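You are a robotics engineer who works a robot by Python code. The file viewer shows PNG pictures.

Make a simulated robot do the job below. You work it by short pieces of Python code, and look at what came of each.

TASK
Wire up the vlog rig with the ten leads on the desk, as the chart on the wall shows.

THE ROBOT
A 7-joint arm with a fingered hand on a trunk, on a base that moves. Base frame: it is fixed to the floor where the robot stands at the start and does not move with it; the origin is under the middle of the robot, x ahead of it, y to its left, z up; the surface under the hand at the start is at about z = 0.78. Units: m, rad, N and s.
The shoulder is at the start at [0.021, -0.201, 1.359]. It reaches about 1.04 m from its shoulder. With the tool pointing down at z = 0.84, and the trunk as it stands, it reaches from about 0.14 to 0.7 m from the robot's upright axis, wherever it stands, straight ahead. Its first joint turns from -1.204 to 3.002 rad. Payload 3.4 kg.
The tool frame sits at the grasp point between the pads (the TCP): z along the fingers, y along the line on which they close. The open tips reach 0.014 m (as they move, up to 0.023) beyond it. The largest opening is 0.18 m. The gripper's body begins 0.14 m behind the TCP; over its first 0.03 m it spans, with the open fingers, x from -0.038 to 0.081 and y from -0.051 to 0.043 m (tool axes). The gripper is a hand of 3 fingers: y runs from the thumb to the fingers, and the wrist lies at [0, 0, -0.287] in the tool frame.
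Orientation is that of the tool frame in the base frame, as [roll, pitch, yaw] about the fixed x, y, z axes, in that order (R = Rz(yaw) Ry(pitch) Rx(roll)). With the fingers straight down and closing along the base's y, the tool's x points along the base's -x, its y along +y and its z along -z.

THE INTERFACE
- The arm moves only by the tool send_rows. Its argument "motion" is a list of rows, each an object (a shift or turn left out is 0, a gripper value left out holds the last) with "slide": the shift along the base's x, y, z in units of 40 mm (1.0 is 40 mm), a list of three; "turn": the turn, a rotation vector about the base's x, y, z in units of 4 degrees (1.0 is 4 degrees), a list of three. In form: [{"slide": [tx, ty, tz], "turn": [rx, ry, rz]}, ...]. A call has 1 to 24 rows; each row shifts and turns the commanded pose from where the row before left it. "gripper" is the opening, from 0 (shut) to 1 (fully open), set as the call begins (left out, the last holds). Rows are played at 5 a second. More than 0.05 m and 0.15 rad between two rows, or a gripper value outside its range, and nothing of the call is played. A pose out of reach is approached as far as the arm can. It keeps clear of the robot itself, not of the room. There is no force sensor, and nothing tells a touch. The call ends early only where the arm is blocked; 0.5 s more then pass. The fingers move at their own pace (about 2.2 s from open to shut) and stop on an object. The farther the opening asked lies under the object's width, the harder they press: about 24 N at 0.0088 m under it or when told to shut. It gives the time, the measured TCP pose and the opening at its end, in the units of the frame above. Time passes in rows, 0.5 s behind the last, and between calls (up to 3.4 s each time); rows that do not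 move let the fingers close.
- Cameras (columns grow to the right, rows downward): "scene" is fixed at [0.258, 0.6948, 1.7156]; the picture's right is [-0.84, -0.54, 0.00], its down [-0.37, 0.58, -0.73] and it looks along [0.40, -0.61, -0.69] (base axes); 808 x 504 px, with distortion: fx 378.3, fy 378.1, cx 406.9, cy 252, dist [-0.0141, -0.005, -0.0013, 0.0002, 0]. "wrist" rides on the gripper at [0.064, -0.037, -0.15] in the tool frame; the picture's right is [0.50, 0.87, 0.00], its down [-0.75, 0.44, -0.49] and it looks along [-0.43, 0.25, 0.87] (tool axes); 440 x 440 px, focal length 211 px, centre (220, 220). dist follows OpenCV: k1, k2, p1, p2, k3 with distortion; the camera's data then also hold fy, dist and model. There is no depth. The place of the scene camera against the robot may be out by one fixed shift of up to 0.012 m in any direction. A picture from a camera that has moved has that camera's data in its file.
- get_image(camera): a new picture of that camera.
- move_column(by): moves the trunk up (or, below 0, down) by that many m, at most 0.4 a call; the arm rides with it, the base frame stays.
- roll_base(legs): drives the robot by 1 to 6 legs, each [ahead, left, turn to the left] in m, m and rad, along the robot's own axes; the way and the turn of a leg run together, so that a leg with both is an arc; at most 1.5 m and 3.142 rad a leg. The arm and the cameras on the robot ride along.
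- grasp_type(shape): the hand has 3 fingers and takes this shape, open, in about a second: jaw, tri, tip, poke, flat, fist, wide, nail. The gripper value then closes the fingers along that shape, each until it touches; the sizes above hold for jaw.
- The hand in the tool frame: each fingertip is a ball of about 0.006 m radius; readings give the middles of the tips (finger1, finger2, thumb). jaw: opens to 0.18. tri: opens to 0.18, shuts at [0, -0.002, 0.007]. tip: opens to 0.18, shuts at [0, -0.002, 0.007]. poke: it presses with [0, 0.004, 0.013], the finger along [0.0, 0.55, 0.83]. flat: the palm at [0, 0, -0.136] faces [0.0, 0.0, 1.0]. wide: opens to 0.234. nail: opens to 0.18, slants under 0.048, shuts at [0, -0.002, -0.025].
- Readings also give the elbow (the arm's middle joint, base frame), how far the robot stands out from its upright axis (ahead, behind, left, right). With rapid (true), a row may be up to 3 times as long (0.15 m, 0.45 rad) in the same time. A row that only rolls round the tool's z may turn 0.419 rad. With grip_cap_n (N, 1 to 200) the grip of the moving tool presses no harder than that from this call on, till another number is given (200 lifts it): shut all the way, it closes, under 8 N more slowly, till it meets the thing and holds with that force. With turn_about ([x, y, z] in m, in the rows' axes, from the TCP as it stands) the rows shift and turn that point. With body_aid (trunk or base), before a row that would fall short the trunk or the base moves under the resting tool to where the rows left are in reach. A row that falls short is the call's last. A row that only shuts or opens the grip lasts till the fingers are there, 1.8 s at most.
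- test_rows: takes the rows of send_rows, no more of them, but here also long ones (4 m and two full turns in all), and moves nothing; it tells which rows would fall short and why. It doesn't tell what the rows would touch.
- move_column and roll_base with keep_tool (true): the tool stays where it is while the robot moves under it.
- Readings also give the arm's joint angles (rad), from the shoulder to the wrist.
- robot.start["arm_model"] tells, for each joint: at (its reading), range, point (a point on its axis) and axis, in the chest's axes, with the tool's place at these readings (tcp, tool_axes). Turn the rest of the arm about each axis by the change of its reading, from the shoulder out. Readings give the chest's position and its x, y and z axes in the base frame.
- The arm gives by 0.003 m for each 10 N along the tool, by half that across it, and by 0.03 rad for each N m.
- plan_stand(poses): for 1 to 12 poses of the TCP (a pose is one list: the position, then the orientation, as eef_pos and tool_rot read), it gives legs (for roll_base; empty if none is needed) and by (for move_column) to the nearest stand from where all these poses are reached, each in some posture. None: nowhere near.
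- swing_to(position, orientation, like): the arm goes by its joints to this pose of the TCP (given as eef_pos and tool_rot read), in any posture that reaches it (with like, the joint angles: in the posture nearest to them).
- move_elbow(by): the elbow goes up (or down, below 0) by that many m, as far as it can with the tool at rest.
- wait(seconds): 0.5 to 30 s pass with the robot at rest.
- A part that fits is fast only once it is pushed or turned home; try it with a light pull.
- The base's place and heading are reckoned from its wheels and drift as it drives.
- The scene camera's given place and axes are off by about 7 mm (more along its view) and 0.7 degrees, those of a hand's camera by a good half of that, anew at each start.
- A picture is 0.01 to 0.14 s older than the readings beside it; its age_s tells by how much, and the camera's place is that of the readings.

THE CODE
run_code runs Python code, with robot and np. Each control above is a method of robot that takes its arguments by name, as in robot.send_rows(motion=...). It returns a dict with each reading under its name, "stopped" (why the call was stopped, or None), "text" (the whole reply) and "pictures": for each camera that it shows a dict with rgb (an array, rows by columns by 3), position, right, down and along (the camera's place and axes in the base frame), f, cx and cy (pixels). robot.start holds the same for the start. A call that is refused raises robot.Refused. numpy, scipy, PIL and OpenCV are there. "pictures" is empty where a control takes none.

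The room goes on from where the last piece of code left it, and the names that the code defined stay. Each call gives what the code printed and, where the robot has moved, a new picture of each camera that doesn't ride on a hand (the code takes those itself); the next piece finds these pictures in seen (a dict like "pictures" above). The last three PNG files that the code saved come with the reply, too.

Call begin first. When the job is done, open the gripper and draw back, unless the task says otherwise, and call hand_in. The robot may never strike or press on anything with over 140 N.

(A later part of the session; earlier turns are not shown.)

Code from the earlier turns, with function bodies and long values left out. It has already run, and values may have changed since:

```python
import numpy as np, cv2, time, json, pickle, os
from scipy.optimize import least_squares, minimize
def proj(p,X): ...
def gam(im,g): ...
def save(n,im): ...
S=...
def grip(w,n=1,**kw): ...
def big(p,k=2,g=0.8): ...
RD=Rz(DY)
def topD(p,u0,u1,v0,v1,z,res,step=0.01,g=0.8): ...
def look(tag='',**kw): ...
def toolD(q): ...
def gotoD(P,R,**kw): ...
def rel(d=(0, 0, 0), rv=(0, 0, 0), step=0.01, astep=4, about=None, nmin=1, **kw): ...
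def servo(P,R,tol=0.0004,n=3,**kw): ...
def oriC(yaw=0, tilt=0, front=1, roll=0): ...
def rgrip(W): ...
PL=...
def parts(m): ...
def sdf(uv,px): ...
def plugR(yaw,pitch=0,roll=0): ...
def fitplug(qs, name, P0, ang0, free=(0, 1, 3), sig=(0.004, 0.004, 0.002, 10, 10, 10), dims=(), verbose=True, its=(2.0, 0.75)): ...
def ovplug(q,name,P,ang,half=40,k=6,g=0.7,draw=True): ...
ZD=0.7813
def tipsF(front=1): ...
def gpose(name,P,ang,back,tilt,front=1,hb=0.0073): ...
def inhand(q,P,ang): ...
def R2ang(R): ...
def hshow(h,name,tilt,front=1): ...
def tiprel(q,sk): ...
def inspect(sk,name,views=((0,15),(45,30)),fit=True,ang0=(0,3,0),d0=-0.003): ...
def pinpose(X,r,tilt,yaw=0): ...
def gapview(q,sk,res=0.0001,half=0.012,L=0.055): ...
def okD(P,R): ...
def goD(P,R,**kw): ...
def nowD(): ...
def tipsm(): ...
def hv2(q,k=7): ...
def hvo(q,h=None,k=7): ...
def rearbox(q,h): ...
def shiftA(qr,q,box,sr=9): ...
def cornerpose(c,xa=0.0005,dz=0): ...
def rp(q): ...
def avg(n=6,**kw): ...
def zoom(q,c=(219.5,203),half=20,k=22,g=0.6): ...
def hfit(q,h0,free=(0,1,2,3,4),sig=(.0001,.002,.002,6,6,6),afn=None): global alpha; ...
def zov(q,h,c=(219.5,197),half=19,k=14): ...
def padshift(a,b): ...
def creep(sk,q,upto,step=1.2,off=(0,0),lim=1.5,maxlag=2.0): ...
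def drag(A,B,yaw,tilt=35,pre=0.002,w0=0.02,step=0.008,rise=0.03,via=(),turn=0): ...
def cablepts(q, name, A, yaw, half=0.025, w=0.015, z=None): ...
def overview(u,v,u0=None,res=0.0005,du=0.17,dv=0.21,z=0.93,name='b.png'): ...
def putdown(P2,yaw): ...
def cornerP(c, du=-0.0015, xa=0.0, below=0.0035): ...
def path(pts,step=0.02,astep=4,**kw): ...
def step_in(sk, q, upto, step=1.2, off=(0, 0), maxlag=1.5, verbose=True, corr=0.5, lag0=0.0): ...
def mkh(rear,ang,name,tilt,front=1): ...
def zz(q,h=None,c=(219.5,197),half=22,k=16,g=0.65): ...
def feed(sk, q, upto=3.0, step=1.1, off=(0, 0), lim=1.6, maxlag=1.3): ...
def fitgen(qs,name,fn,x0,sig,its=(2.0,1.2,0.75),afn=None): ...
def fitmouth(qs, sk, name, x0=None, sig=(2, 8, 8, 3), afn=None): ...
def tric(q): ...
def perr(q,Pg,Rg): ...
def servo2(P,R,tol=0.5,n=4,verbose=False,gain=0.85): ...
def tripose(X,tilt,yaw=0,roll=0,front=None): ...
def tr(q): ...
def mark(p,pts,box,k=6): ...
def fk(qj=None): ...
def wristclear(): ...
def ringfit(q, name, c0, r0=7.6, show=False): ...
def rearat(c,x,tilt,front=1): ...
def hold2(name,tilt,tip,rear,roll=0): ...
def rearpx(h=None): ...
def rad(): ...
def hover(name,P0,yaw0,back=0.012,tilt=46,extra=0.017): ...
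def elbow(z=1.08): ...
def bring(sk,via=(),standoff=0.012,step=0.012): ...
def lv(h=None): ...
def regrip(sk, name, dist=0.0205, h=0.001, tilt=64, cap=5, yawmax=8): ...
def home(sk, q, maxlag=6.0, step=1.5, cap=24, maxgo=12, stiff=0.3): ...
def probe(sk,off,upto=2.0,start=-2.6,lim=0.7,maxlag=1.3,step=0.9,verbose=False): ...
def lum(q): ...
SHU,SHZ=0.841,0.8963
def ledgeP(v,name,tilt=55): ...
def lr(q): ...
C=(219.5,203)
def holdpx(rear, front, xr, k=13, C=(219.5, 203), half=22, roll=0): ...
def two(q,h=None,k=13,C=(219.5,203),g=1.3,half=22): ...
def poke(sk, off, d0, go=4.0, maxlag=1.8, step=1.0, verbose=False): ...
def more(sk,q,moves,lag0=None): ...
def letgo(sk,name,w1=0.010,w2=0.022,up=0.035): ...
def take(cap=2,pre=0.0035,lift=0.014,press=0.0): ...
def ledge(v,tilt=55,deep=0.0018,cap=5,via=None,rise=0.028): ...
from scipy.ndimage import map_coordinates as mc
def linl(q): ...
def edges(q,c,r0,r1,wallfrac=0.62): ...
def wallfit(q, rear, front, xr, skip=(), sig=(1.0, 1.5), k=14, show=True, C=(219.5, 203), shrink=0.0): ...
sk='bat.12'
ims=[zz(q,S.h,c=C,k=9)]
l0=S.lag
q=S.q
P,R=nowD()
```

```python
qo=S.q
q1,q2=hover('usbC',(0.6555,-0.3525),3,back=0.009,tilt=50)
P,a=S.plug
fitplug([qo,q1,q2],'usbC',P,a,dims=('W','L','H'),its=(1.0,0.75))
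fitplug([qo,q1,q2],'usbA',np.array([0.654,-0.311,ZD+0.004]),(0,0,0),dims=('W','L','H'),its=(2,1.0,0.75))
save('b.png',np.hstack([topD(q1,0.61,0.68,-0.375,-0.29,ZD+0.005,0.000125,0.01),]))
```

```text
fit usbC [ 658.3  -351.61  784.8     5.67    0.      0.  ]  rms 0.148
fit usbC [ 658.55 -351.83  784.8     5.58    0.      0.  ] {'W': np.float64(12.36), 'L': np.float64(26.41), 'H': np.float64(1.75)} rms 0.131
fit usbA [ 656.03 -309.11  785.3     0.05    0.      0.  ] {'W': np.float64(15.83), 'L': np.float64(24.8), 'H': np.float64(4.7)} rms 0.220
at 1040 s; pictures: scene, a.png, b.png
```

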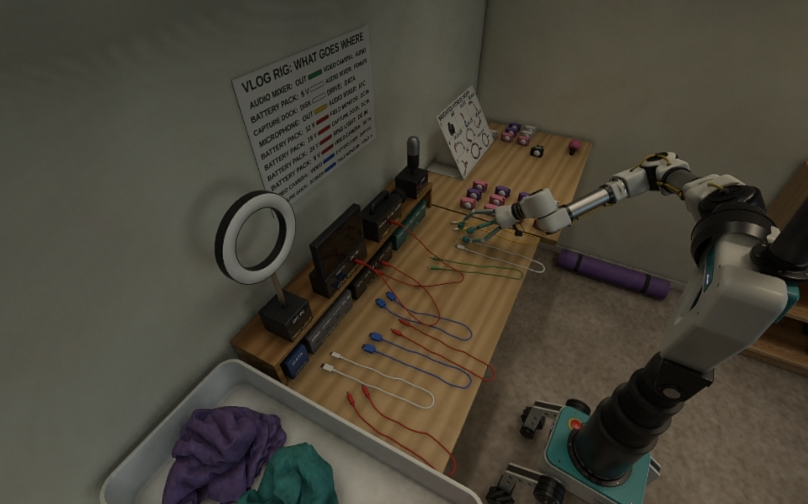

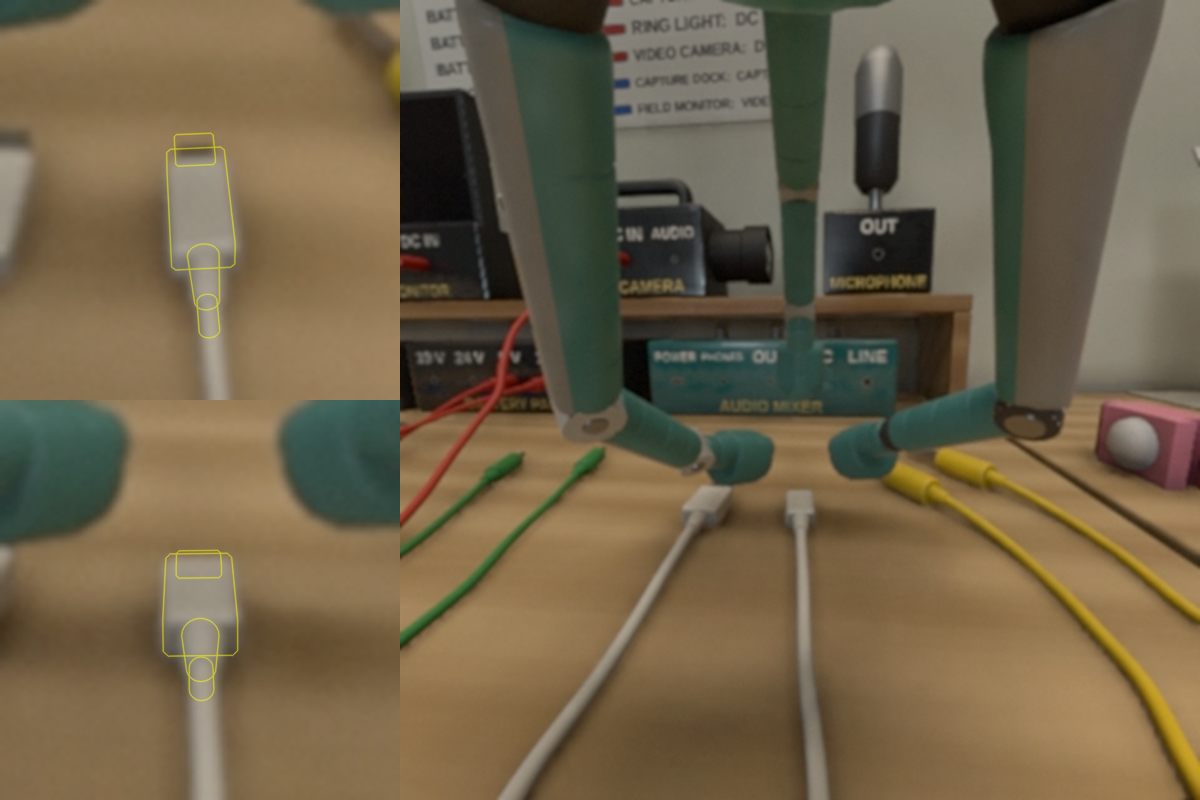

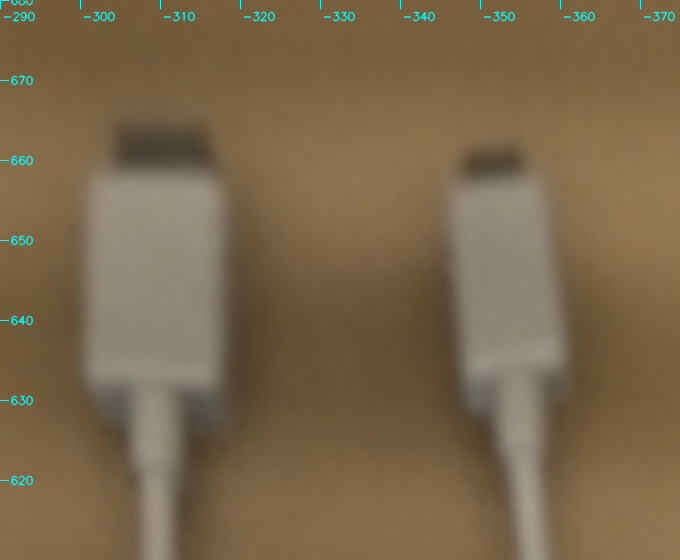

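```python
src='''
def boxedges(W,H,x0,x1):
    V=np.array([[x,y*W/2,z*H/2] for x in (x0,x1) for y in (-1,1) for z in (-1,1)]);N={}
    E=[]
    for i in range(8):
        for b in (1,2,4):
            j=i|b
            if j!=i:
                ns=[]
                for ax,bit in ((0,4),(1,2),(2,1)):
                    if bit!=b: n=np.zeros(3);n[ax]=1 if i&bit else -1;ns.append(n)
                E.append((V[i],V[j],ns))
    return E
def tealmask(q,k=3):
    I=q['rgb'].astype(float);s=I.sum(2)+6;c=np.stack([(I[...,0]-I[...,1])/s,(I[...,1]-I[...,2])/s],-1)
    return (np.linalg.norm(c-[-0.185,0.045],axis=-1)<0.085)
def samples(q,m,P,R,tip=True,ch=0.0003,noback=True):
    C=R.T@(RD.T@q['position']-P);out=[]
    for part,(W,H,x0,x1) in enumerate([(m['W'],m['H'],-m['L'],0)]+([(m['tw'],m['th'],0,m['tl'])] if tip else [])):
        for ie,(A,B,ns) in enumerate(boxedges(W,H,x0,x1)):
            vis=[(C-A)@n>0 for n in ns]
            if not any(vis) or (part==1 and A[0]==0 and B[0]==0): continue
            for t in np.linspace(0.12,0.88,max(3,int(np.linalg.norm(B-A)/0.0016))): out.append((part,ie,t,all(vis)))
    return out
def sampos(m,smp,ch=0.00025):
    Es=[boxedges(m['W'],m['H'],-m['L'],0),boxedges(m['tw'],m['th'],0,m['tl'])];X=[];Dd=[]
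    for part,ie,t,inner in smp:
        A,B,ns=Es[part][ie];X.append(A+(B-A)*t-(ns[0]+ns[1])*ch*(part==0));Dd.append((B-A)/np.linalg.norm(B-A))
    return np.array(X),np.array(Dd)
def boxfit(qs,name,fn,x0,sig,dims=(),tip=True,srs=(3.0,1.8,1.2),desk=False,minc=3.0,padmask=True,verbose=True):
    m0=dict(PL[name]);n=len(x0);y=np.r_[x0,[m0[k]*1000 for k in dims]].astype(float);y0=y.copy();sg=np.r_[sig,np.ones(len(dims))*1.5]
    def geo(y):
        m=dict(m0);m.update({k:v/1000 for k,v in zip(dims,y[n:])});P,a=fn(y[:n]);P=np.array(P,float)
        if desk: P[2]=ZD+m['H']/2
        return m,P,plugR(*a)
    for sr in srs:
        m,P,R=geo(y);obs=[]
        for q in qs:
            smp=samples(q,m,P,R,tip);X,Dd=sampos(m,smp);w=lambda X:proj(q,(X@R.T+P)@RD.T);uv=w(X);T=w(X+Dd*1e-3)-uv;ln=np.linalg.norm(T,axis=1);T/=ln[:,None];Nn=np.c_[-T[:,1],T[:,0]]
            pp=parts(m);body=w(pp[0]);db=sdf(body,uv);dbo=np.minimum(sdf(w(pp[1]),uv),sdf(w(pp[2]),uv));behind=(R.T@(RD.T@q['position']-P))[0]<-m['L']
            I=(q['rgb'].astype(np.float32)/255)**1.5*255;tm=tealmask(q).astype(np.float32);ss=np.arange(-sr-1,sr+1.01,0.1);keep=[];tg=[];ww=[]
            for i,sm in enumerate(smp):
                if (sm[0]==1 and behind and db[i]<1.0) or (behind and dbo[i]<1.2) or not(5<uv[i,0]<434 and 5<uv[i,1]<434): continue
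                xy=(uv[i]+ss[:,None]*Nn[i]).T[::-1];pr=np.array([mc(I[...,k],xy,order=1) for k in range(3)]).T
                if padmask and mc(tm,(uv[i]+np.array([-1.5,0,1.5])[:,None]*Nn[i]).T[::-1],order=1).mean()>0.55: continue
                g=np.linalg.norm(cv2.GaussianBlur(pr[10:]-pr[:-10],(1,0),sigmaX=0.01,sigmaY=2.5),axis=1);s2=(ss[10:]+ss[:-10])/2;k=int(np.argmax(g*np.exp(-(s2/sr)**2/2)))
                while 0<k<len(g)-1 and max(g[k-1],g[k+1])>g[k]: k+=1 if g[k+1]>g[k-1] else -1
                if k in(0,len(g)-1) or g[k]<minc: continue
                keep.append(i);tg.append(uv[i]+s2[k]*Nn[i]);ww.append(min(1,g[k]/15)*min(1,ln[i]/0.6)**0.5*(0.6 if sm[3] else 1))
            if keep: obs.append((q,[smp[i] for i in keep],np.array(tg),Nn[keep],np.array(ww)))
        def fun(y):
            m,P,R=geo(y);return np.concatenate([((proj(q,(sampos(m,sm)[0]@R.T+P)@RD.T)-tg)*Nn).sum(1)*w/(0.12*sr+0.1) for q,sm,tg,Nn,w in obs]+[(y-y0)/sg])
        r=least_squares(fun,y,loss='cauchy',x_scale=1.0,max_nfev=20);y=r.x
    sdv=np.sqrt(np.diag(np.linalg.inv(r.jac.T@r.jac)));S.obs=obs;S.geo=geo(y)
    if verbose: print(' boxfit',y[:n].round(2),dict(zip(dims,y[n:].round(2).tolist())),'sd',sdv.round(2),'n',len(r.fun),'med %.2f'%np.median(np.abs(r.fun)))
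    return y
def boxshow(i,half=32,k=8,c=None,g=0.75):
    q,sm,tg,Nn,w=S.obs[i];m,P,R=S.geo;c=proj(q,RD@(P-R[:,0]*0.01)) if c is None else np.array(c);u0=c-half
    im=cv2.warpAffine(q['rgb'],np.array([[1/k,0,u0[0]],[0,1/k,u0[1]]]),(2*half*k,2*half*k),flags=cv2.INTER_CUBIC|cv2.WARP_INVERSE_MAP);im=np.ascontiguousarray(gam(im,g));o=im.copy()
    for (W,H,x0,x1),col in (((m['W'],m['H'],-m['L'],0),(255,255,0)),((m['tw'],m['th'],0,m['tl']),(0,255,255))):
        for A,B,ns in boxedges(W,H,x0,x1):
            uv=(proj(q,(np.array([A,B])@R.T+P)@RD.T)-u0)*k*16;cv2.line(o,tuple(uv[0].round().astype(int).tolist()),tuple(uv[1].round().astype(int).tolist()),col,1,cv2.LINE_AA,4)
    im=cv2.addWeighted(im,0.55,o,0.45,0)
    for t in tg: cv2.circle(im,tuple(((t-u0)*k).round().astype(int).tolist()),1,(255,0,0),-1)
    return im[::-1,::-1]
def deskfn(x): return np.array([x[0]/1000,x[1]/1000,ZD]),np.array([x[2],0,0])
'''
open('lib12.py','w').write(src);exec(src)
qs_side=[p for p in S.pics if abs(p['r']['t']-965.1)<0.2][-1]['q']
ims=[]
for name,x0 in (('usbC',(656,-351.6,5)),('usbA',(655.5,-309.3,0))):
    y=boxfit([qo,q1,q2,qs_side],name,deskfn,x0,(2,2,4),dims=('W','H','L','tw','th','tl'),desk=True,srs=(4,2.5,1.5,1.2))
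    ims.append(np.hstack([boxshow(0,25,8),boxshow(1,25,8),boxshow(2,25,8),boxshow(3,50,4)]))
save('a.png',np.vstack(ims))
```

```text
boxfit [ 655.37 -351.96    5.72] {'W': 12.44, 'H': 7.34, 'L': 23.57, 'tw': 8.08, 'th': 1.29, 'tl': 6.6} sd [0.07 0.06 0.26 0.08 0.06 0.15 0.23 0.3  0.13] n 284 med 0.62
 boxfit [ 654.97 -310.17   -1.21] {'W': 16.23, 'H': 8.29, 'L': 25.07, 'tw': 11.67, 'th': 2.96, 'tl': 9.08} sd [0.05 0.05 0.23 0.08 0.06 0.2  0.17 0.27 0.1 ] n 344 med 0.86
at 1040 s; pictures: a.png
```

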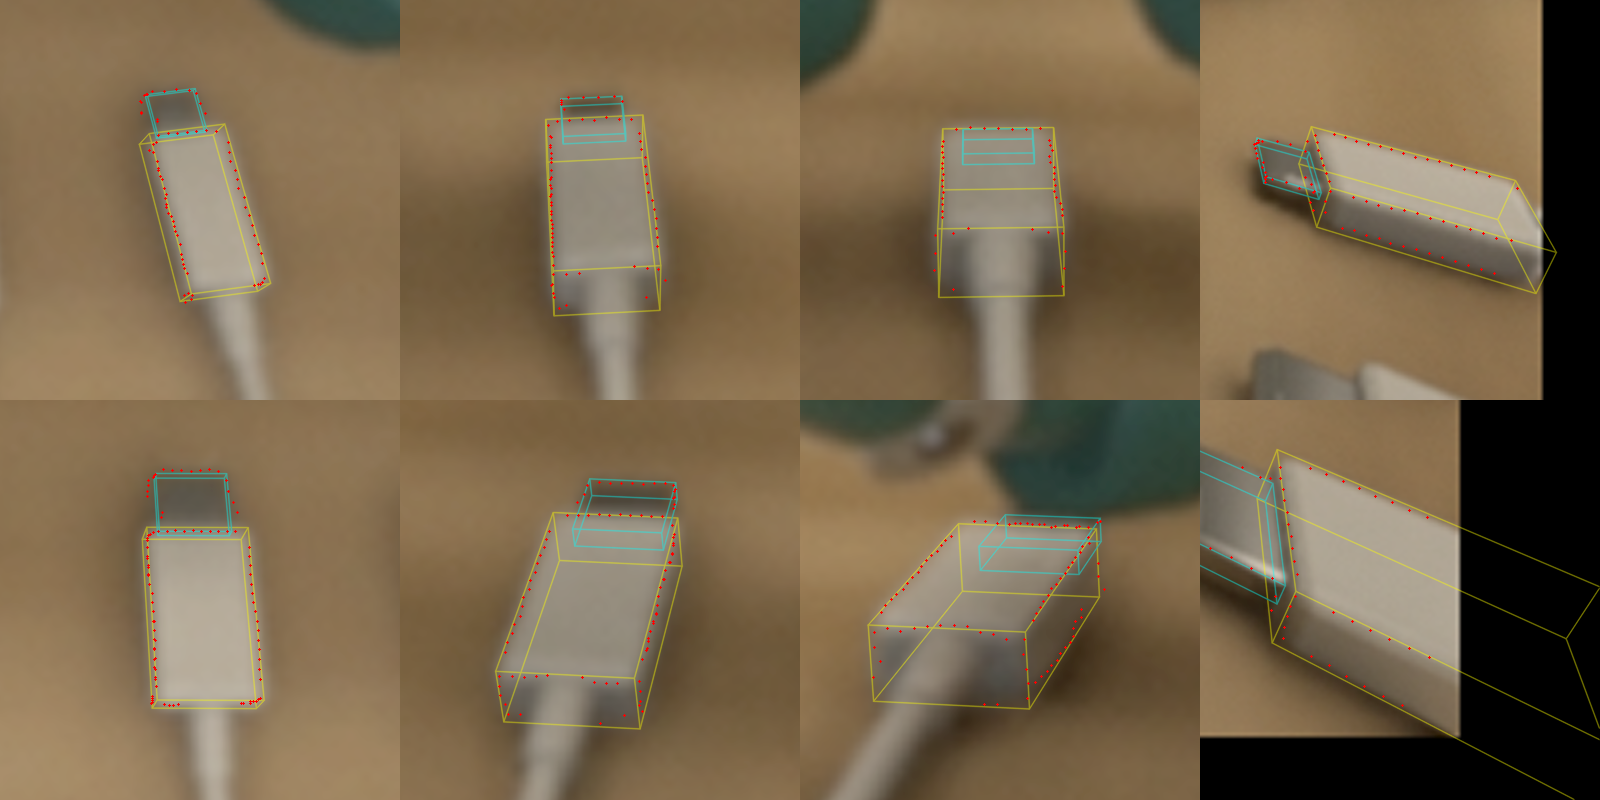

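```python
PL['usbC'].update(W=.0123,H=.0072,L=.0235,tl=.0066);PL['usbA'].update(W=.0162,H=.0082,L=.025,tl=.009)
src='''
def deskfit(qs,name,P,a,coarse=True,sig=(2,2,4)):
    if PL[name]['kind']=='cyl': return fitplug(qs,name,P,a,its=(3,1.5,0.75) if coarse else (1.0,0.75),verbose=False)
    if coarse: P,a=fitplug(qs,name,P,a,its=(3,1.5),verbose=False)
    y=boxfit(qs,name,deskfn,(P[0]*1000,P[1]*1000,a[0]),sig,desk=True,srs=(3.5,2,1.2) if coarse else (2,1.2),verbose=False)
    return S.geo[1].copy(),np.array([y[2],0,0])
def hover(name,P0,yaw0,back=0.009,tilt=50,extra=0.017):
    m=PL[name];P0=np.array([P0[0],P0[1],ZD+m['H']/2]);S.name=name;S.tilt=tilt;S.front=1;S.back=back
    grip(m['W']+extra,n=2,grip_cap_n=5)
    Pg,Rg=gpose(name,P0,(yaw0,0,0),back,tilt);P1=Pg+[0,0,0.07];P1[0]=min(P1[0],0.775)
    goD(P1,oriC(yaw0,35,1));q1=look()
    P,a=deskfit([q1],name,P0,np.array([yaw0,0,0.]))
    Pg,Rg=gpose(name,P,a,back,tilt);P2=Pg+[0,0,0.028];P2[0]=min(P2[0],0.797);goD(P2,Rg);q2=look()
    P,a=deskfit([q1,q2],name,P,a,False);S.plug=(P,a);S.hq=[q1,q2];print(' plug',(P*1000).round(1),a.round(1))
    im=np.vstack([ovplug(q1,name,P,a,40,5)[::-1,::-1],ovplug(q2,name,P,a,40,5)[::-1,::-1]])
    save('a.png',np.hstack([im,cv2.resize(np.ascontiguousarray(big(q2,2)[::-1,::-1]),(800,800))]))
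    return q1,q2
def take(cap=2,pre=0.0035,lift=0.014,press=0.0):
    name,tilt,back=S.name,S.tilt,S.back;m=PL[name];P,a=S.plug
    Pg,Rg=gpose(name,P,a,back,tilt);wg=2*rgrip(m['W'])-0.012;S.Pg=Pg
    def r_(t,q): print(' '+t,((toolD(q)[0]-Pg)*1000).round(1),S.r['width'],tipsF())
    q=servo(Pg+[0,0,0.007],Rg,tol=0.0006,n=2);grip(wg+0.005,n=2,grip_cap_n=cap)
    q=servo(Pg+[0,0,0.002],Rg,tol=0.0005,n=2);rel([0,0,-pre]);qa=look()
    grip(max(wg-0.009,0),n=7,grip_cap_n=cap);qc=look();r_('shut',qc)
    if press: rel([0,0,-press]);qc=look();r_('pressed',qc)
    rel([0,0,lift+press],step=0.005);qd=look();r_('lifted',qd)
    Pb,ab=deskfit([qc],name,P,a,False,sig=(0.5,2,3));hb=inhand(qc,Pb,ab);print(' on desk',hshow(hb,name,tilt),((Pb-P)*1000).round(1))
    S.h=hb;S.tq=[qa,qc,qd];S.ref=(qc,hb);print(' shift',shiftA(qc,qd,rearbox(qc,hb),7).round(2))
    save('b.png',np.hstack([hv2(qa),hv2(qc),hvo(qc,hb),hv2(qd)]));return qd
'''
open('lib12.py','a').write(src);exec(src)
S.plug=deskfit([qo,q1,q2],'usbC',np.array([0.6554,-0.352,ZD+0.0036]),np.array([5.7,0,0]),False);print(S.plug)
qd=take(cap=2,pre=0.004)
```

```text
(array([ 0.6553, -0.3519,  0.7849]), array([5.9428, 0.    , 0.    ]))
 shut [ 0.7 -0.6 -1.1] 0.0144 [[-5.4, -12.5, 7.1], [10.2, 0.2, 6.1], [-5.9, 10.9, 6.8]]
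 lifted [ 1.3 -0.5 11.1] 0.014 [[-5.4, -12.5, 7.1], [10.2, 0.2, 6.1], [-5.9, 10.9, 6.8]]
 on desk tip [ 25.04   0.8  -12.56] rear [ -5.06   0.8  -12.5 ] ang [-0.   -0.12  0.25] [3.7 0.5 0. ]
 shift [-0.31 -0.98  0.97]
at 1048 s; pictures: scene, b.png
```

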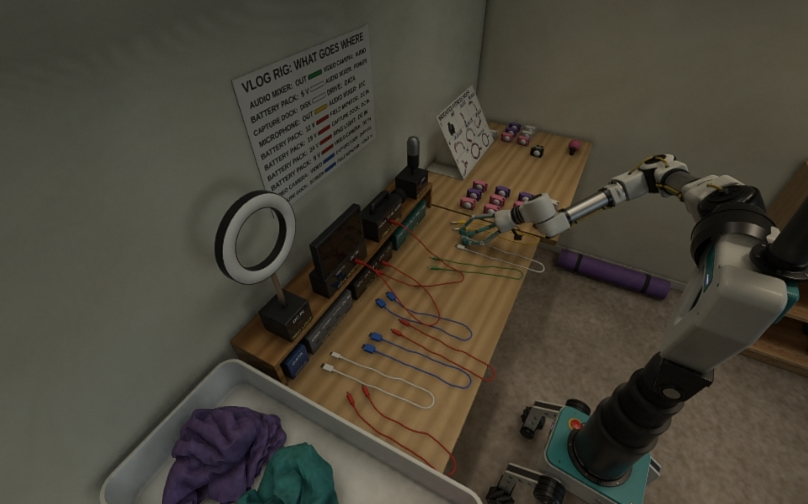

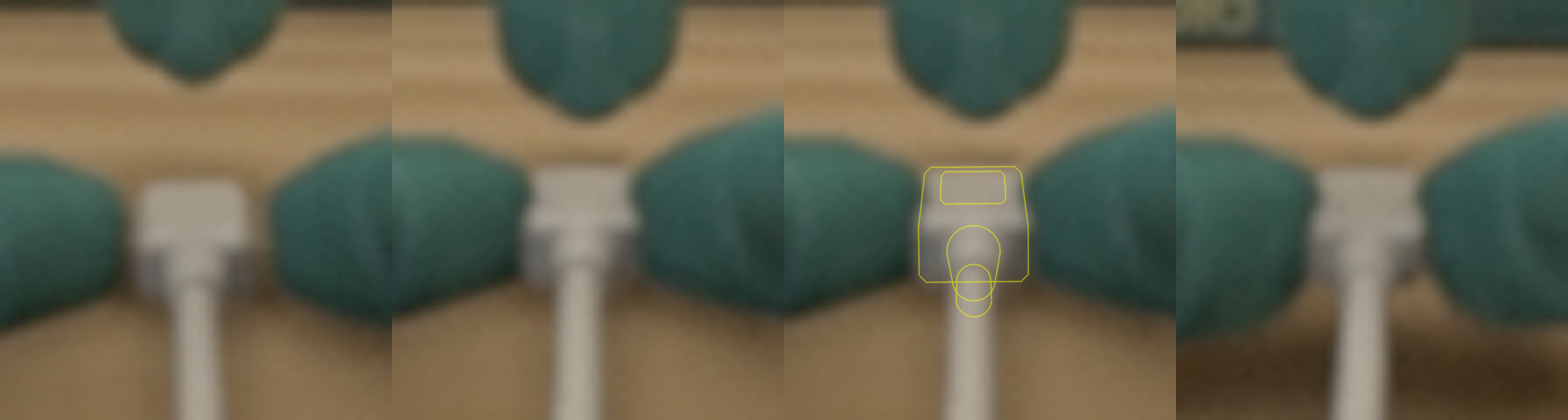

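```python
src='''
def ledgeP(v,name,tilt=55):
    from scipy.optimize import brentq
    m=PL[name];H=m['H']*1000;W=m['W']*1000;t=np.radians(tilt);top=H/2+6
    def f(r):
        y,z=0.866*r,top-1.5*r*np.sin(t)
        d=np.hypot(y,z)-H/2 if m['kind']=='cyl' else np.hypot(max(y-W/2+0.8,0),max(abs(z)-H/2+0.8,0))-0.8
        return d-6
    r=brentq(f,8,30);lowf=7*np.sin(t)-r/2*np.cos(t);topu=-7*np.cos(t)+r*np.sin(t)
    return np.array([SHU-0.007-lowf/1000,v,SHZ+(H/2+top-0.2-topu)/1000]),oriC(0,tilt,1),r
'''
open('lib12.py','a').write(src);exec(src)
print([(n,ledgeP(0,n)[0].round(4),round(ledgeP(0,n)[2],1)) for n in PL])
P,R=nowD()
qv=ledge(-0.318,deep=0.0022,via=[(np.array([0.70,-0.34,0.83]),R),(np.array([0.77,-0.325,0.89]),oriC(2,53,1))])
```

```text
[('red', array([0.8319, 0.    , 0.9069]), 12.5), ('green', array([0.8317, 0.    , 0.9063]), 12.0), ('yellow', array([0.8323, 0.    , 0.9085]), 14.1), ('blue', array([0.8331, 0.    , 0.9034]), 16.7), ('usbA', array([0.8324, 0.    , 0.9025]), 14.5), ('usbC', array([0.832 , 0.    , 0.9027]), 12.9)]
  L [ 0.46 -0.49  9.09] [[-5.4, -12.5, 7.1], [10.2, 0.2, 6.1], [-5.9, 10.9, 6.8]] 0.014 13
  L [-0.01 -1.08  2.24] [[-4.5, -10.9, 6.7], [11.6, -0.1, 6.0], [-5.7, 9.3, 7.6]] 0.0139 13
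  L [ 0.33 -1.11 -0.37] [[-5.8, -12.6, 6.6], [14.1, -0.3, 7.0], [-6.2, 10.9, 7.3]] 0.0167 13
  L [ 0.36 -1.24 -0.52] [[-4.0, -11.5, 5.8], [12.9, -0.2, 6.0], [-5.5, 9.5, 6.9]] 0.0152 13
   [[-5.2, -12.5, 8.2], [13.5, 0.6, 6.2], [-5.9, 10.0, 6.8]] 0.0151
at 1059 s; pictures: scene, a.png, b.png
```

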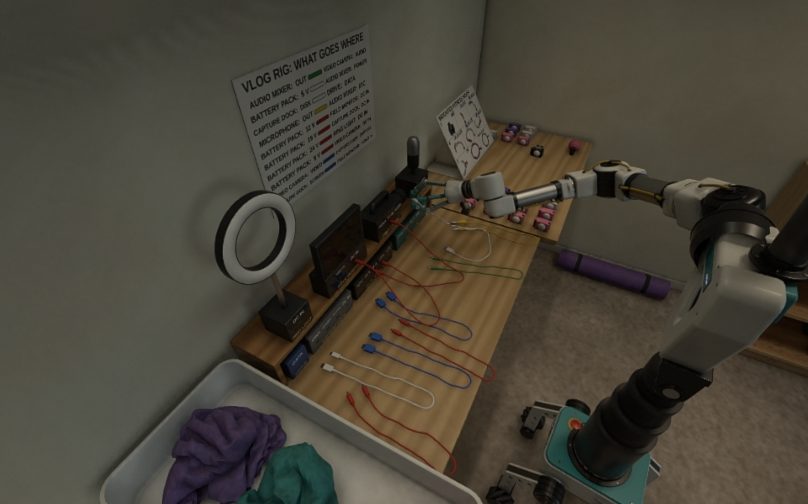

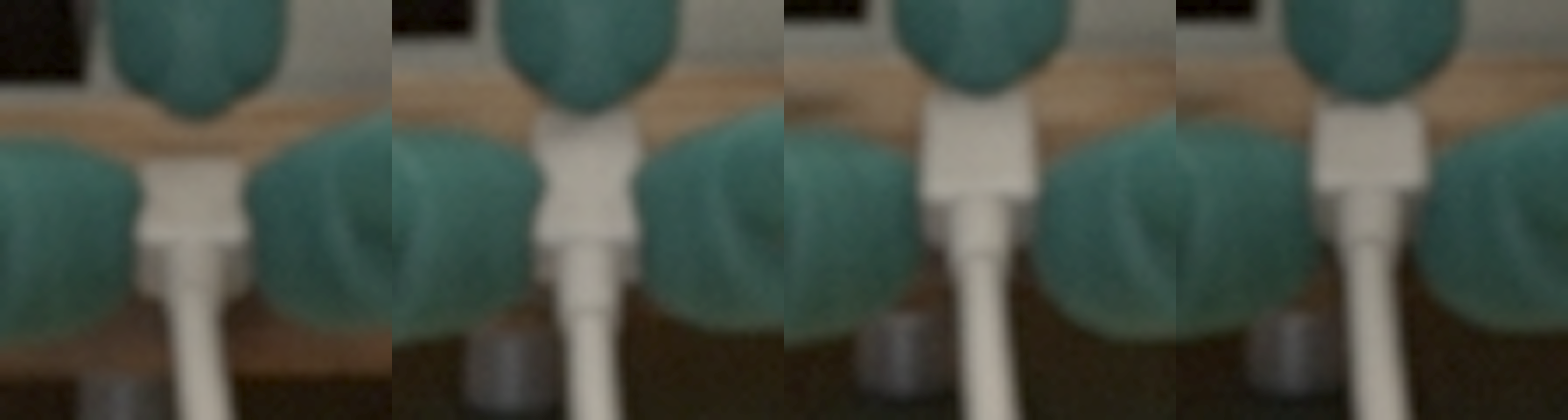

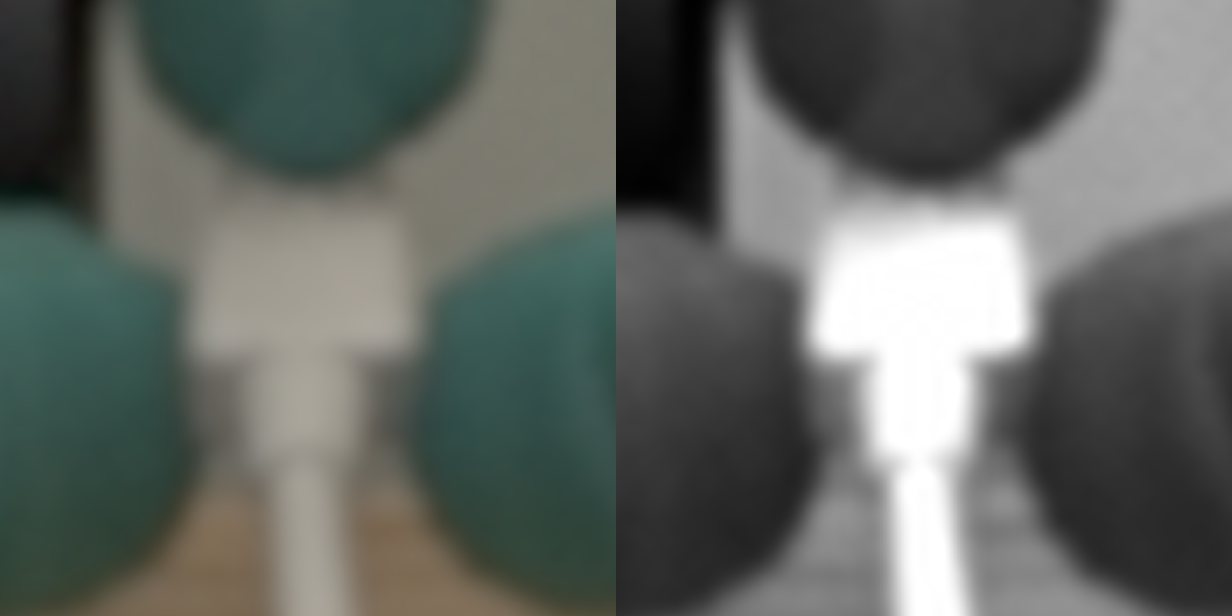

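```python
P,R=nowD();Pg,Rg=pinpose([0.745,-0.275,ZD+0.0073],0.013,46,3)
path([(P+[-0.04,0,0],R),(Pg+[0,0,0.03],Rg),(Pg+[0,0,0.002],Rg)],step=0.016);grip(0.028,n=2);rel([0,0,0.025]);q=look()
P,a=deskfit([q],'usbC',np.array([0.759,-0.274,ZD+0.0036]),np.array([10.,0,0]));print(P,a)
q1,q2=hover('usbC',P[:2],a[0],back=0.005,tilt=50)
qd=take(cap=2,pre=0.004)
```

```text
[ 0.7609 -0.2688  0.7849] [16.3592  0.      0.    ]
 plug [ 760.  -268.7  784.9] [17.2  0.   0. ]
 shut [ 0.8 -0.8 -1. ] 0.014 [[-5.6, -12.3, 8.3], [9.0, 0.9, 6.1], [-6.3, 10.8, 6.9]]
 lifted [-0.4  0.4 11.5] 0.0144 [[-8.0, -11.0, 7.6], [9.0, 0.9, 6.1], [-7.0, 11.8, 6.9]]
 on desk tip [ 26.56   0.68 -12.76] rear [ -3.54   0.47 -12.59] ang [ 0.4  -0.32  0.11] [ 1.3 -0.1  0. ]
 shift [-1.16 -0.79  0.96]
at 1076 s; pictures: scene, a.png, b.png
```

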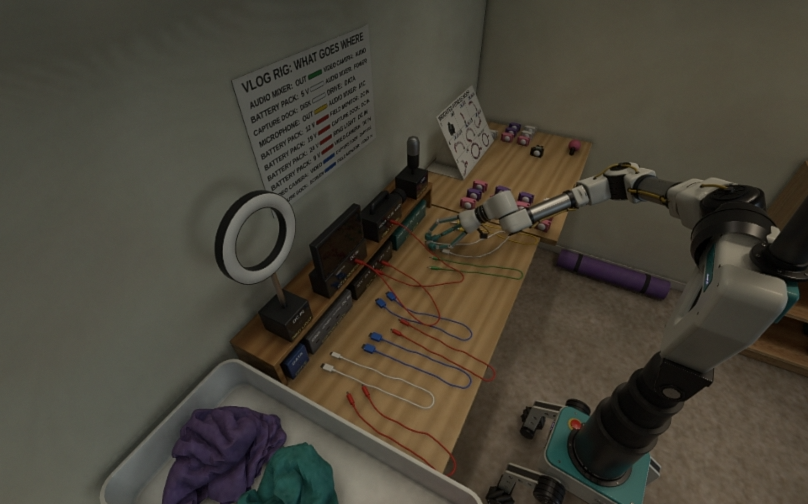

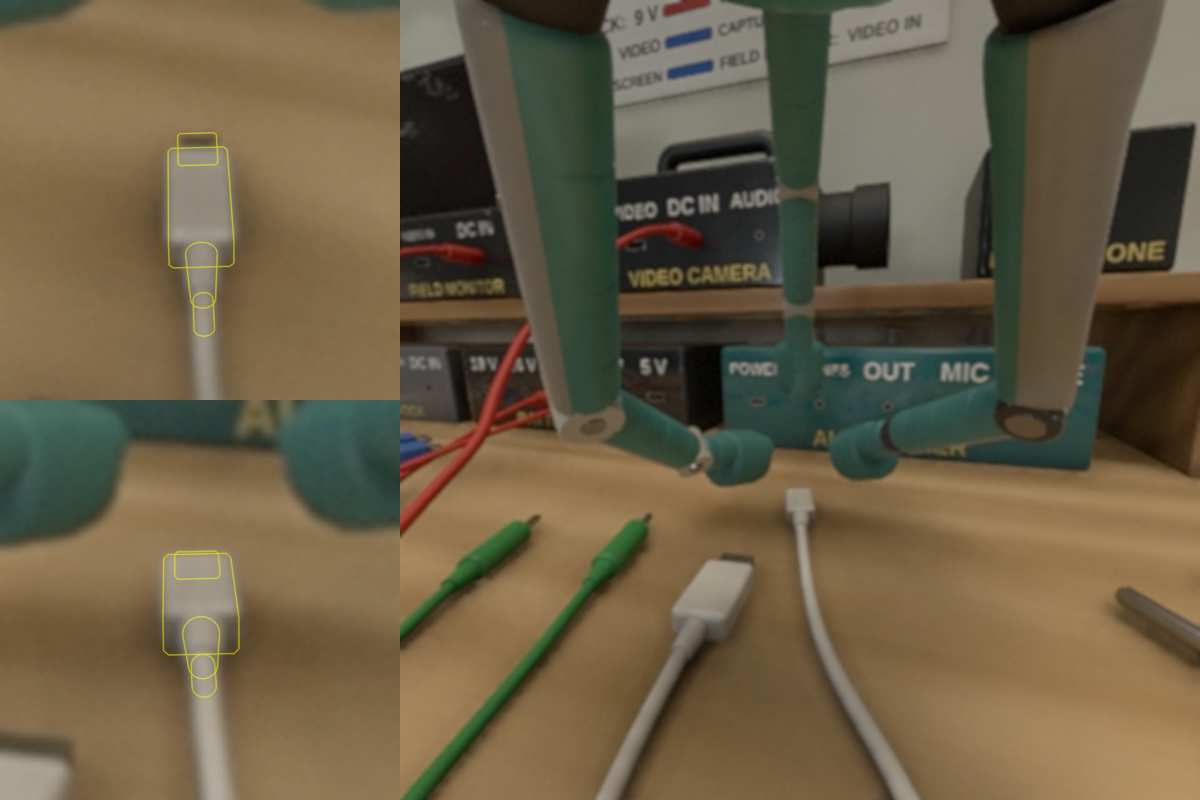

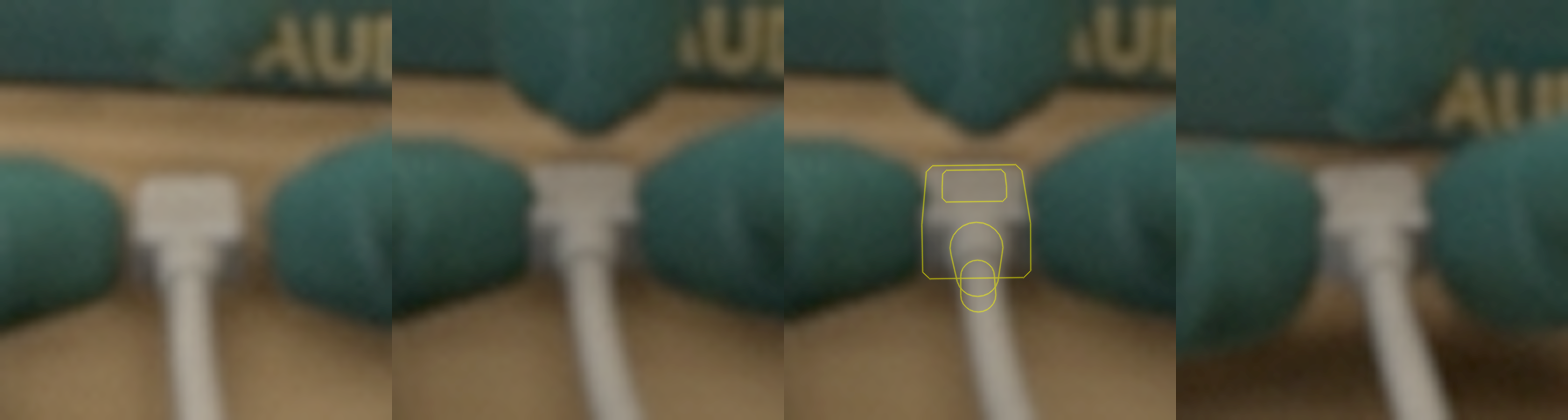

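```python
qv=ledge(-0.318,deep=0.0032)
```

```text
servo left [ 0.12 -0.15 -1.24] [-0.02 -0.34 -0.16]
  L [-0.12  0.15 10.24] [[-6.1, -12.1, 7.3], [9.0, 0.9, 6.1], [-7.0, 11.8, 6.9]] 0.0143 16
  L [-0.22 -0.4   0.35] [[-5.2, -11.2, 7.1], [13.3, 0.4, 7.0], [-7.0, 11.8, 6.9]] 0.0151 15
  L [-0.27 -0.48 -3.48] [[-6.1, -12.3, 6.7], [15.3, -0.2, 7.2], [-7.0, 11.8, 6.9]] 0.0175 14
  L [ 0.02 -0.45 -3.8 ] [[-3.7, -3.8, 5.2], [16.5, -0.8, 6.7], [-2.8, 5.8, 6.1]] 0.0108 16
   [[-3.7, -3.8, 5.2], [14.8, 0.4, 6.4], [-2.8, 5.8, 6.1]] 0.0105
at 1088 s; pictures: scene, a.png, b.png
```

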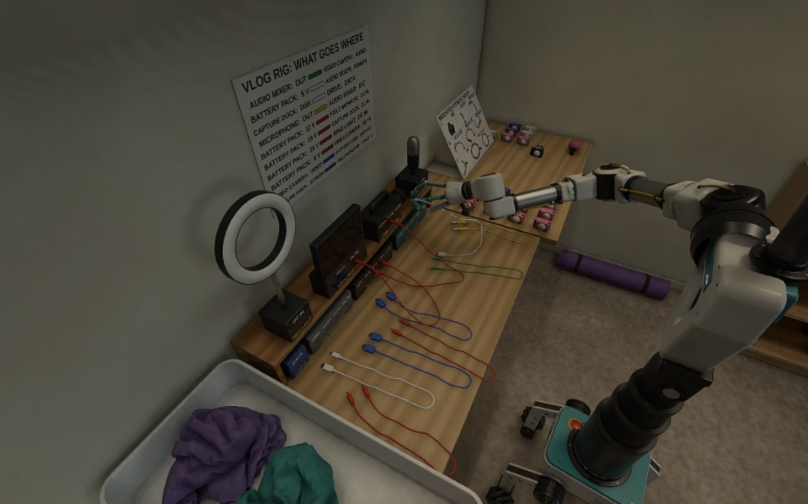

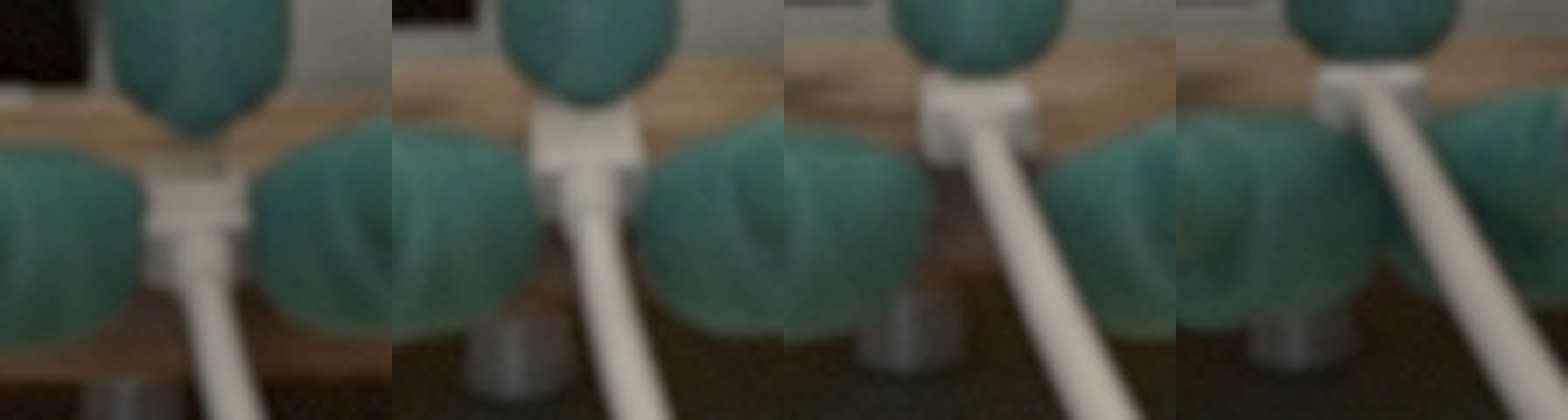

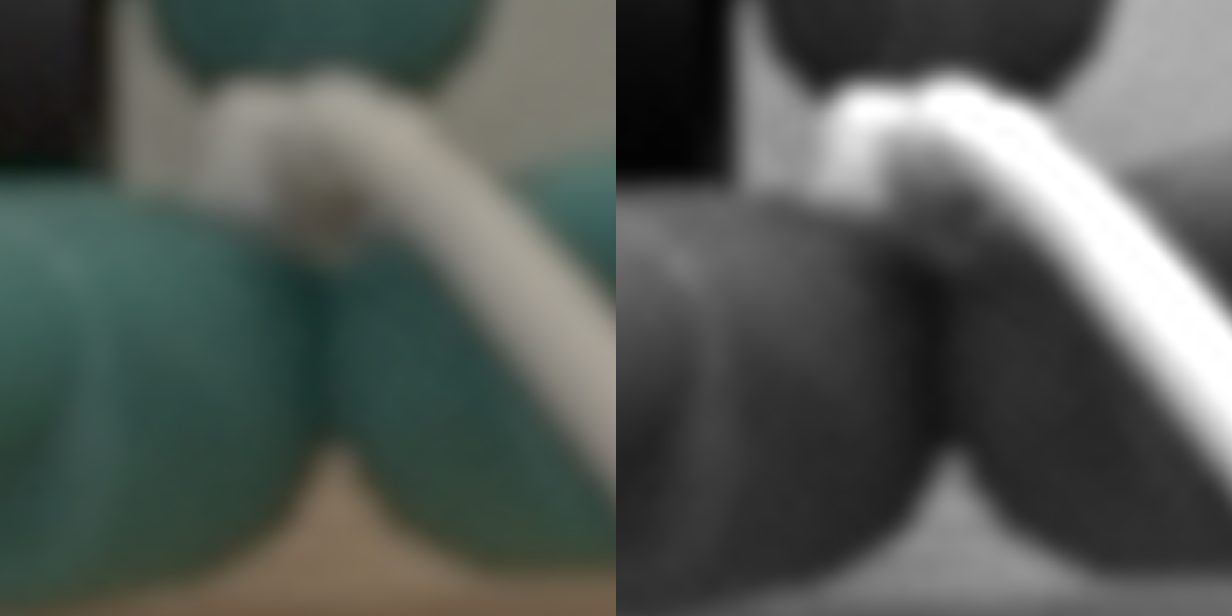

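```python
P,R=nowD();Pg,Rg=pinpose([0.745,-0.30,ZD+0.0073],0.013,50,0)
path([(P+[-0.04,0,0],R),(Pg+[0,0,0.03],oriC(0,58,1)),(Pg+[0,0,0.003],oriC(0,52,1))],step=0.016);grip(0.028,n=2);rel([0,0,0.03]);q=look()
save('b.png',topD(q,0.66,0.82,-0.37,-0.21,ZD+0.005,0.00025,0.02))
```

```text
at 1093 s; pictures: scene, b.png
```

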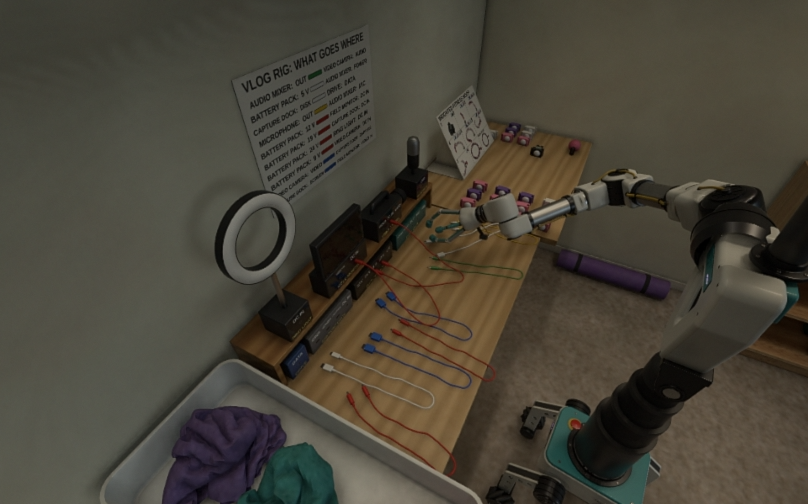

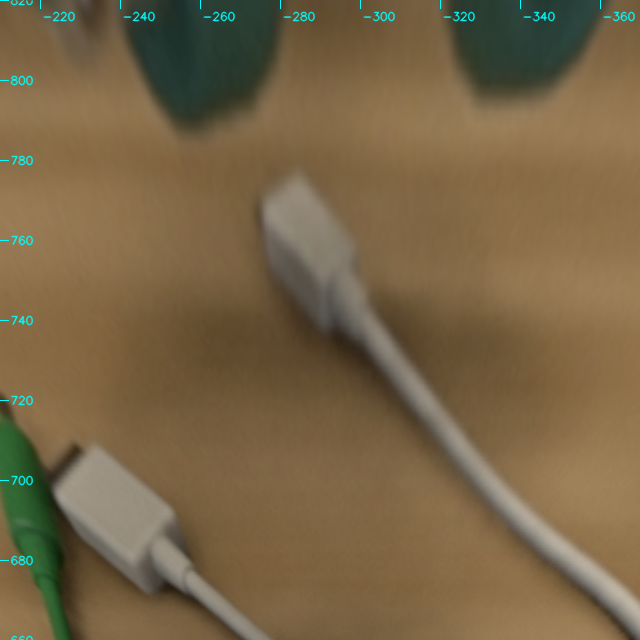

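```python
src='''
def handfn(q):
    Pt,Rt=toolD(q);Rl=Rt@oriC(0,S.tilt,1).T
    def fn(x):
        # x: shoulder x,y,z (mm, level frame of S.tilt), yaw, pitch, roll
        return Pt+Rl@(np.array(x[:3])/1000),R2ang(Rl@plugR(*x[3:6]))
    return fn
def hx(h=None):
    h=h or S.h;R=oriC(0,S.tilt,1);return np.r_[R@h[0]*1000,R2ang(R@h[1])]
def xh(x):
    R=oriC(0,S.tilt,1);return (R.T@(np.array(x[:3])/1000),R.T@plugR(*x[3:6]))
def boxhand(q,x0=None,sig=(0.15,2,3,4,8,3),srs=(3.5,2,1.2),tip=True,show=True,minc=3.0):
    y=boxfit([q],S.name,handfn(q),hx() if x0 is None else x0,sig,srs=srs,tip=tip,verbose=False,minc=minc);S.h=xh(y)
    print('  ',hshow(S.h,S.name,S.tilt),'n',len(S.obs[0][1]))
    if show: return boxshow(0,22,10,c=(219.5,198))
def ledge2(v,rise_mm,tilt=55,via=None,zmin=-1.0):
    name=S.name;m=PL[name];Pl,Rl,r=ledgeP(v,name,tilt);Pl=Pl-[0.0005,0,0];S.tilt=tilt;S.Pl=(Pl,Rl);assert okD(Pl,Rl)
    P,R=nowD();us=SHU-0.018-(m['L']+m['tl']-0.004)
    w=list(via) if via is not None else [(np.array([min(P[0],us),P[1]*0.7+v*0.3,P[2]+0.035]),R)]
    path(w+[(np.array([us,v,Pl[2]+0.019]),Rl),(Pl+[-0.002,0,0.016],Rl)],step=0.016)
    q=servo2(Pl+[0,0,0.012],Rl,tol=0.6,n=2);ims=[hv2(q)];prev=q;tot=0;box=rearbox(q,S.h)
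    if abs(tipsF()[0][1]-tipsF()[2][1])<m['W']*1000+4: print('LOST');save('a.png',np.hstack(ims));return None
    for k in range(12):
        rel([0,0,-(0.003 if k==0 else 0.0015)]);q=look();o=int(round(tot));b=(box[0],box[1]+o,box[2],box[3]+o);s=shiftA(prev,q,b,6);tot+=s[1];prev=q;e=perr(q,Pl,Rl)[0]
        print('  L',e,'up %.2f mm'%(tot*0.78),s.round(2),tipsF(),S.r['width'])
        if not tot*0.78<rise_mm or e[2]<zmin: break
    ims.append(hv2(q));rel([0,0,0.012],step=0.004);rel([-0.03,0,0.012],step=0.01)
    qv=avg(5);ims.append(hv2(qv));print('  ',tipsF(),S.r['width']);S.qw=qv;S.up=tot*0.78
    save('a.png',np.hstack(ims));return qv
'''
open('lib12.py','a').write(src);exec(src)
q1,q2=hover('usbC',(0.767,-0.281),31,back=0.005,tilt=50)
qd=take(cap=2,pre=0.004)
qv=ledge2(-0.318,3.0)
```

```text
plug [ 767.2 -280.1  784.9] [38.9  0.   0. ]
 shut [ 0.2  0.2 -1. ] 0.0131 [[-4.6, -12.6, 7.5], [10.0, 0.5, 5.8], [-6.3, 10.7, 6.8]]
 lifted [-0.9  0.4 10.9] 0.0132 [[-6.5, -11.3, 7.6], [10.0, 0.5, 5.8], [-5.9, 11.5, 7.6]]
 on desk tip [ 28.87  -0.23 -12.68] rear [ -1.22   0.5  -12.6 ] ang [-1.39 -0.14  0.02] [2.6 2.  0. ]
 shift [-1.56 -1.28  0.94]
  L [-0.51 -0.23  8.86] up -0.07 mm [ 0.1  -0.09  1.  ] [[-5.4, -11.3, 7.3], [10.0, 0.5, 5.8], [-6.0, 11.6, 6.9]] 0.0138
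  L [-0.06 -0.3   7.48] up -0.16 mm [ 0.12 -0.12  0.99] [[-5.4, -11.3, 7.3], [10.0, 0.5, 5.8], [-6.0, 11.6, 6.9]] 0.0138
  L [-0.17 -0.18  4.62] up -0.29 mm [ 0.2  -0.16  0.99] [[-5.4, -11.3, 7.3], [10.0, 0.5, 5.8], [-6.0, 11.6, 6.9]] 0.0139
  L [-0.04 -0.29  4.4 ] up -0.29 mm [ 0.13 -0.    1.  ] [[-5.4, -11.3, 7.3], [10.0, 0.5, 5.8], [-6.0, 11.6, 6.9]] 0.0139
  L [-0.31 -0.34  4.05] up -0.06 mm [0.29 0.28 0.99] [[-5.4, -11.3, 7.3], [12.1, -0.2, 6.2], [-6.0, 11.6, 6.9]] 0.0136
  L [-0.54 -0.52  3.18] up 1.04 mm [0.3  1.41 0.98] [[-4.8, -12.6, 7.4], [12.1, -0.2, 6.2], [-6.0, 11.6, 6.9]] 0.0138
  L [-0.59 -0.5   2.61] up 1.73 mm [0.24 0.88 0.99] [[-4.8, -12.6, 7.4], [12.1, -0.2, 6.2], [-5.8, 10.4, 6.2]] 0.0139
  L [-0.49 -0.17  1.53] up 3.80 mm [-0.25  2.65  0.98] [[-4.8, -12.6, 7.4], [12.3, -0.7, 6.6], [-6.3, 11.5, 6.8]] 0.0145
   [[-6.9, -11.8, 8.5], [9.1, -0.1, 5.8], [-6.3, 11.5, 6.8]] 0.0131
at 1116 s; pictures: scene, b.png, a.png
```

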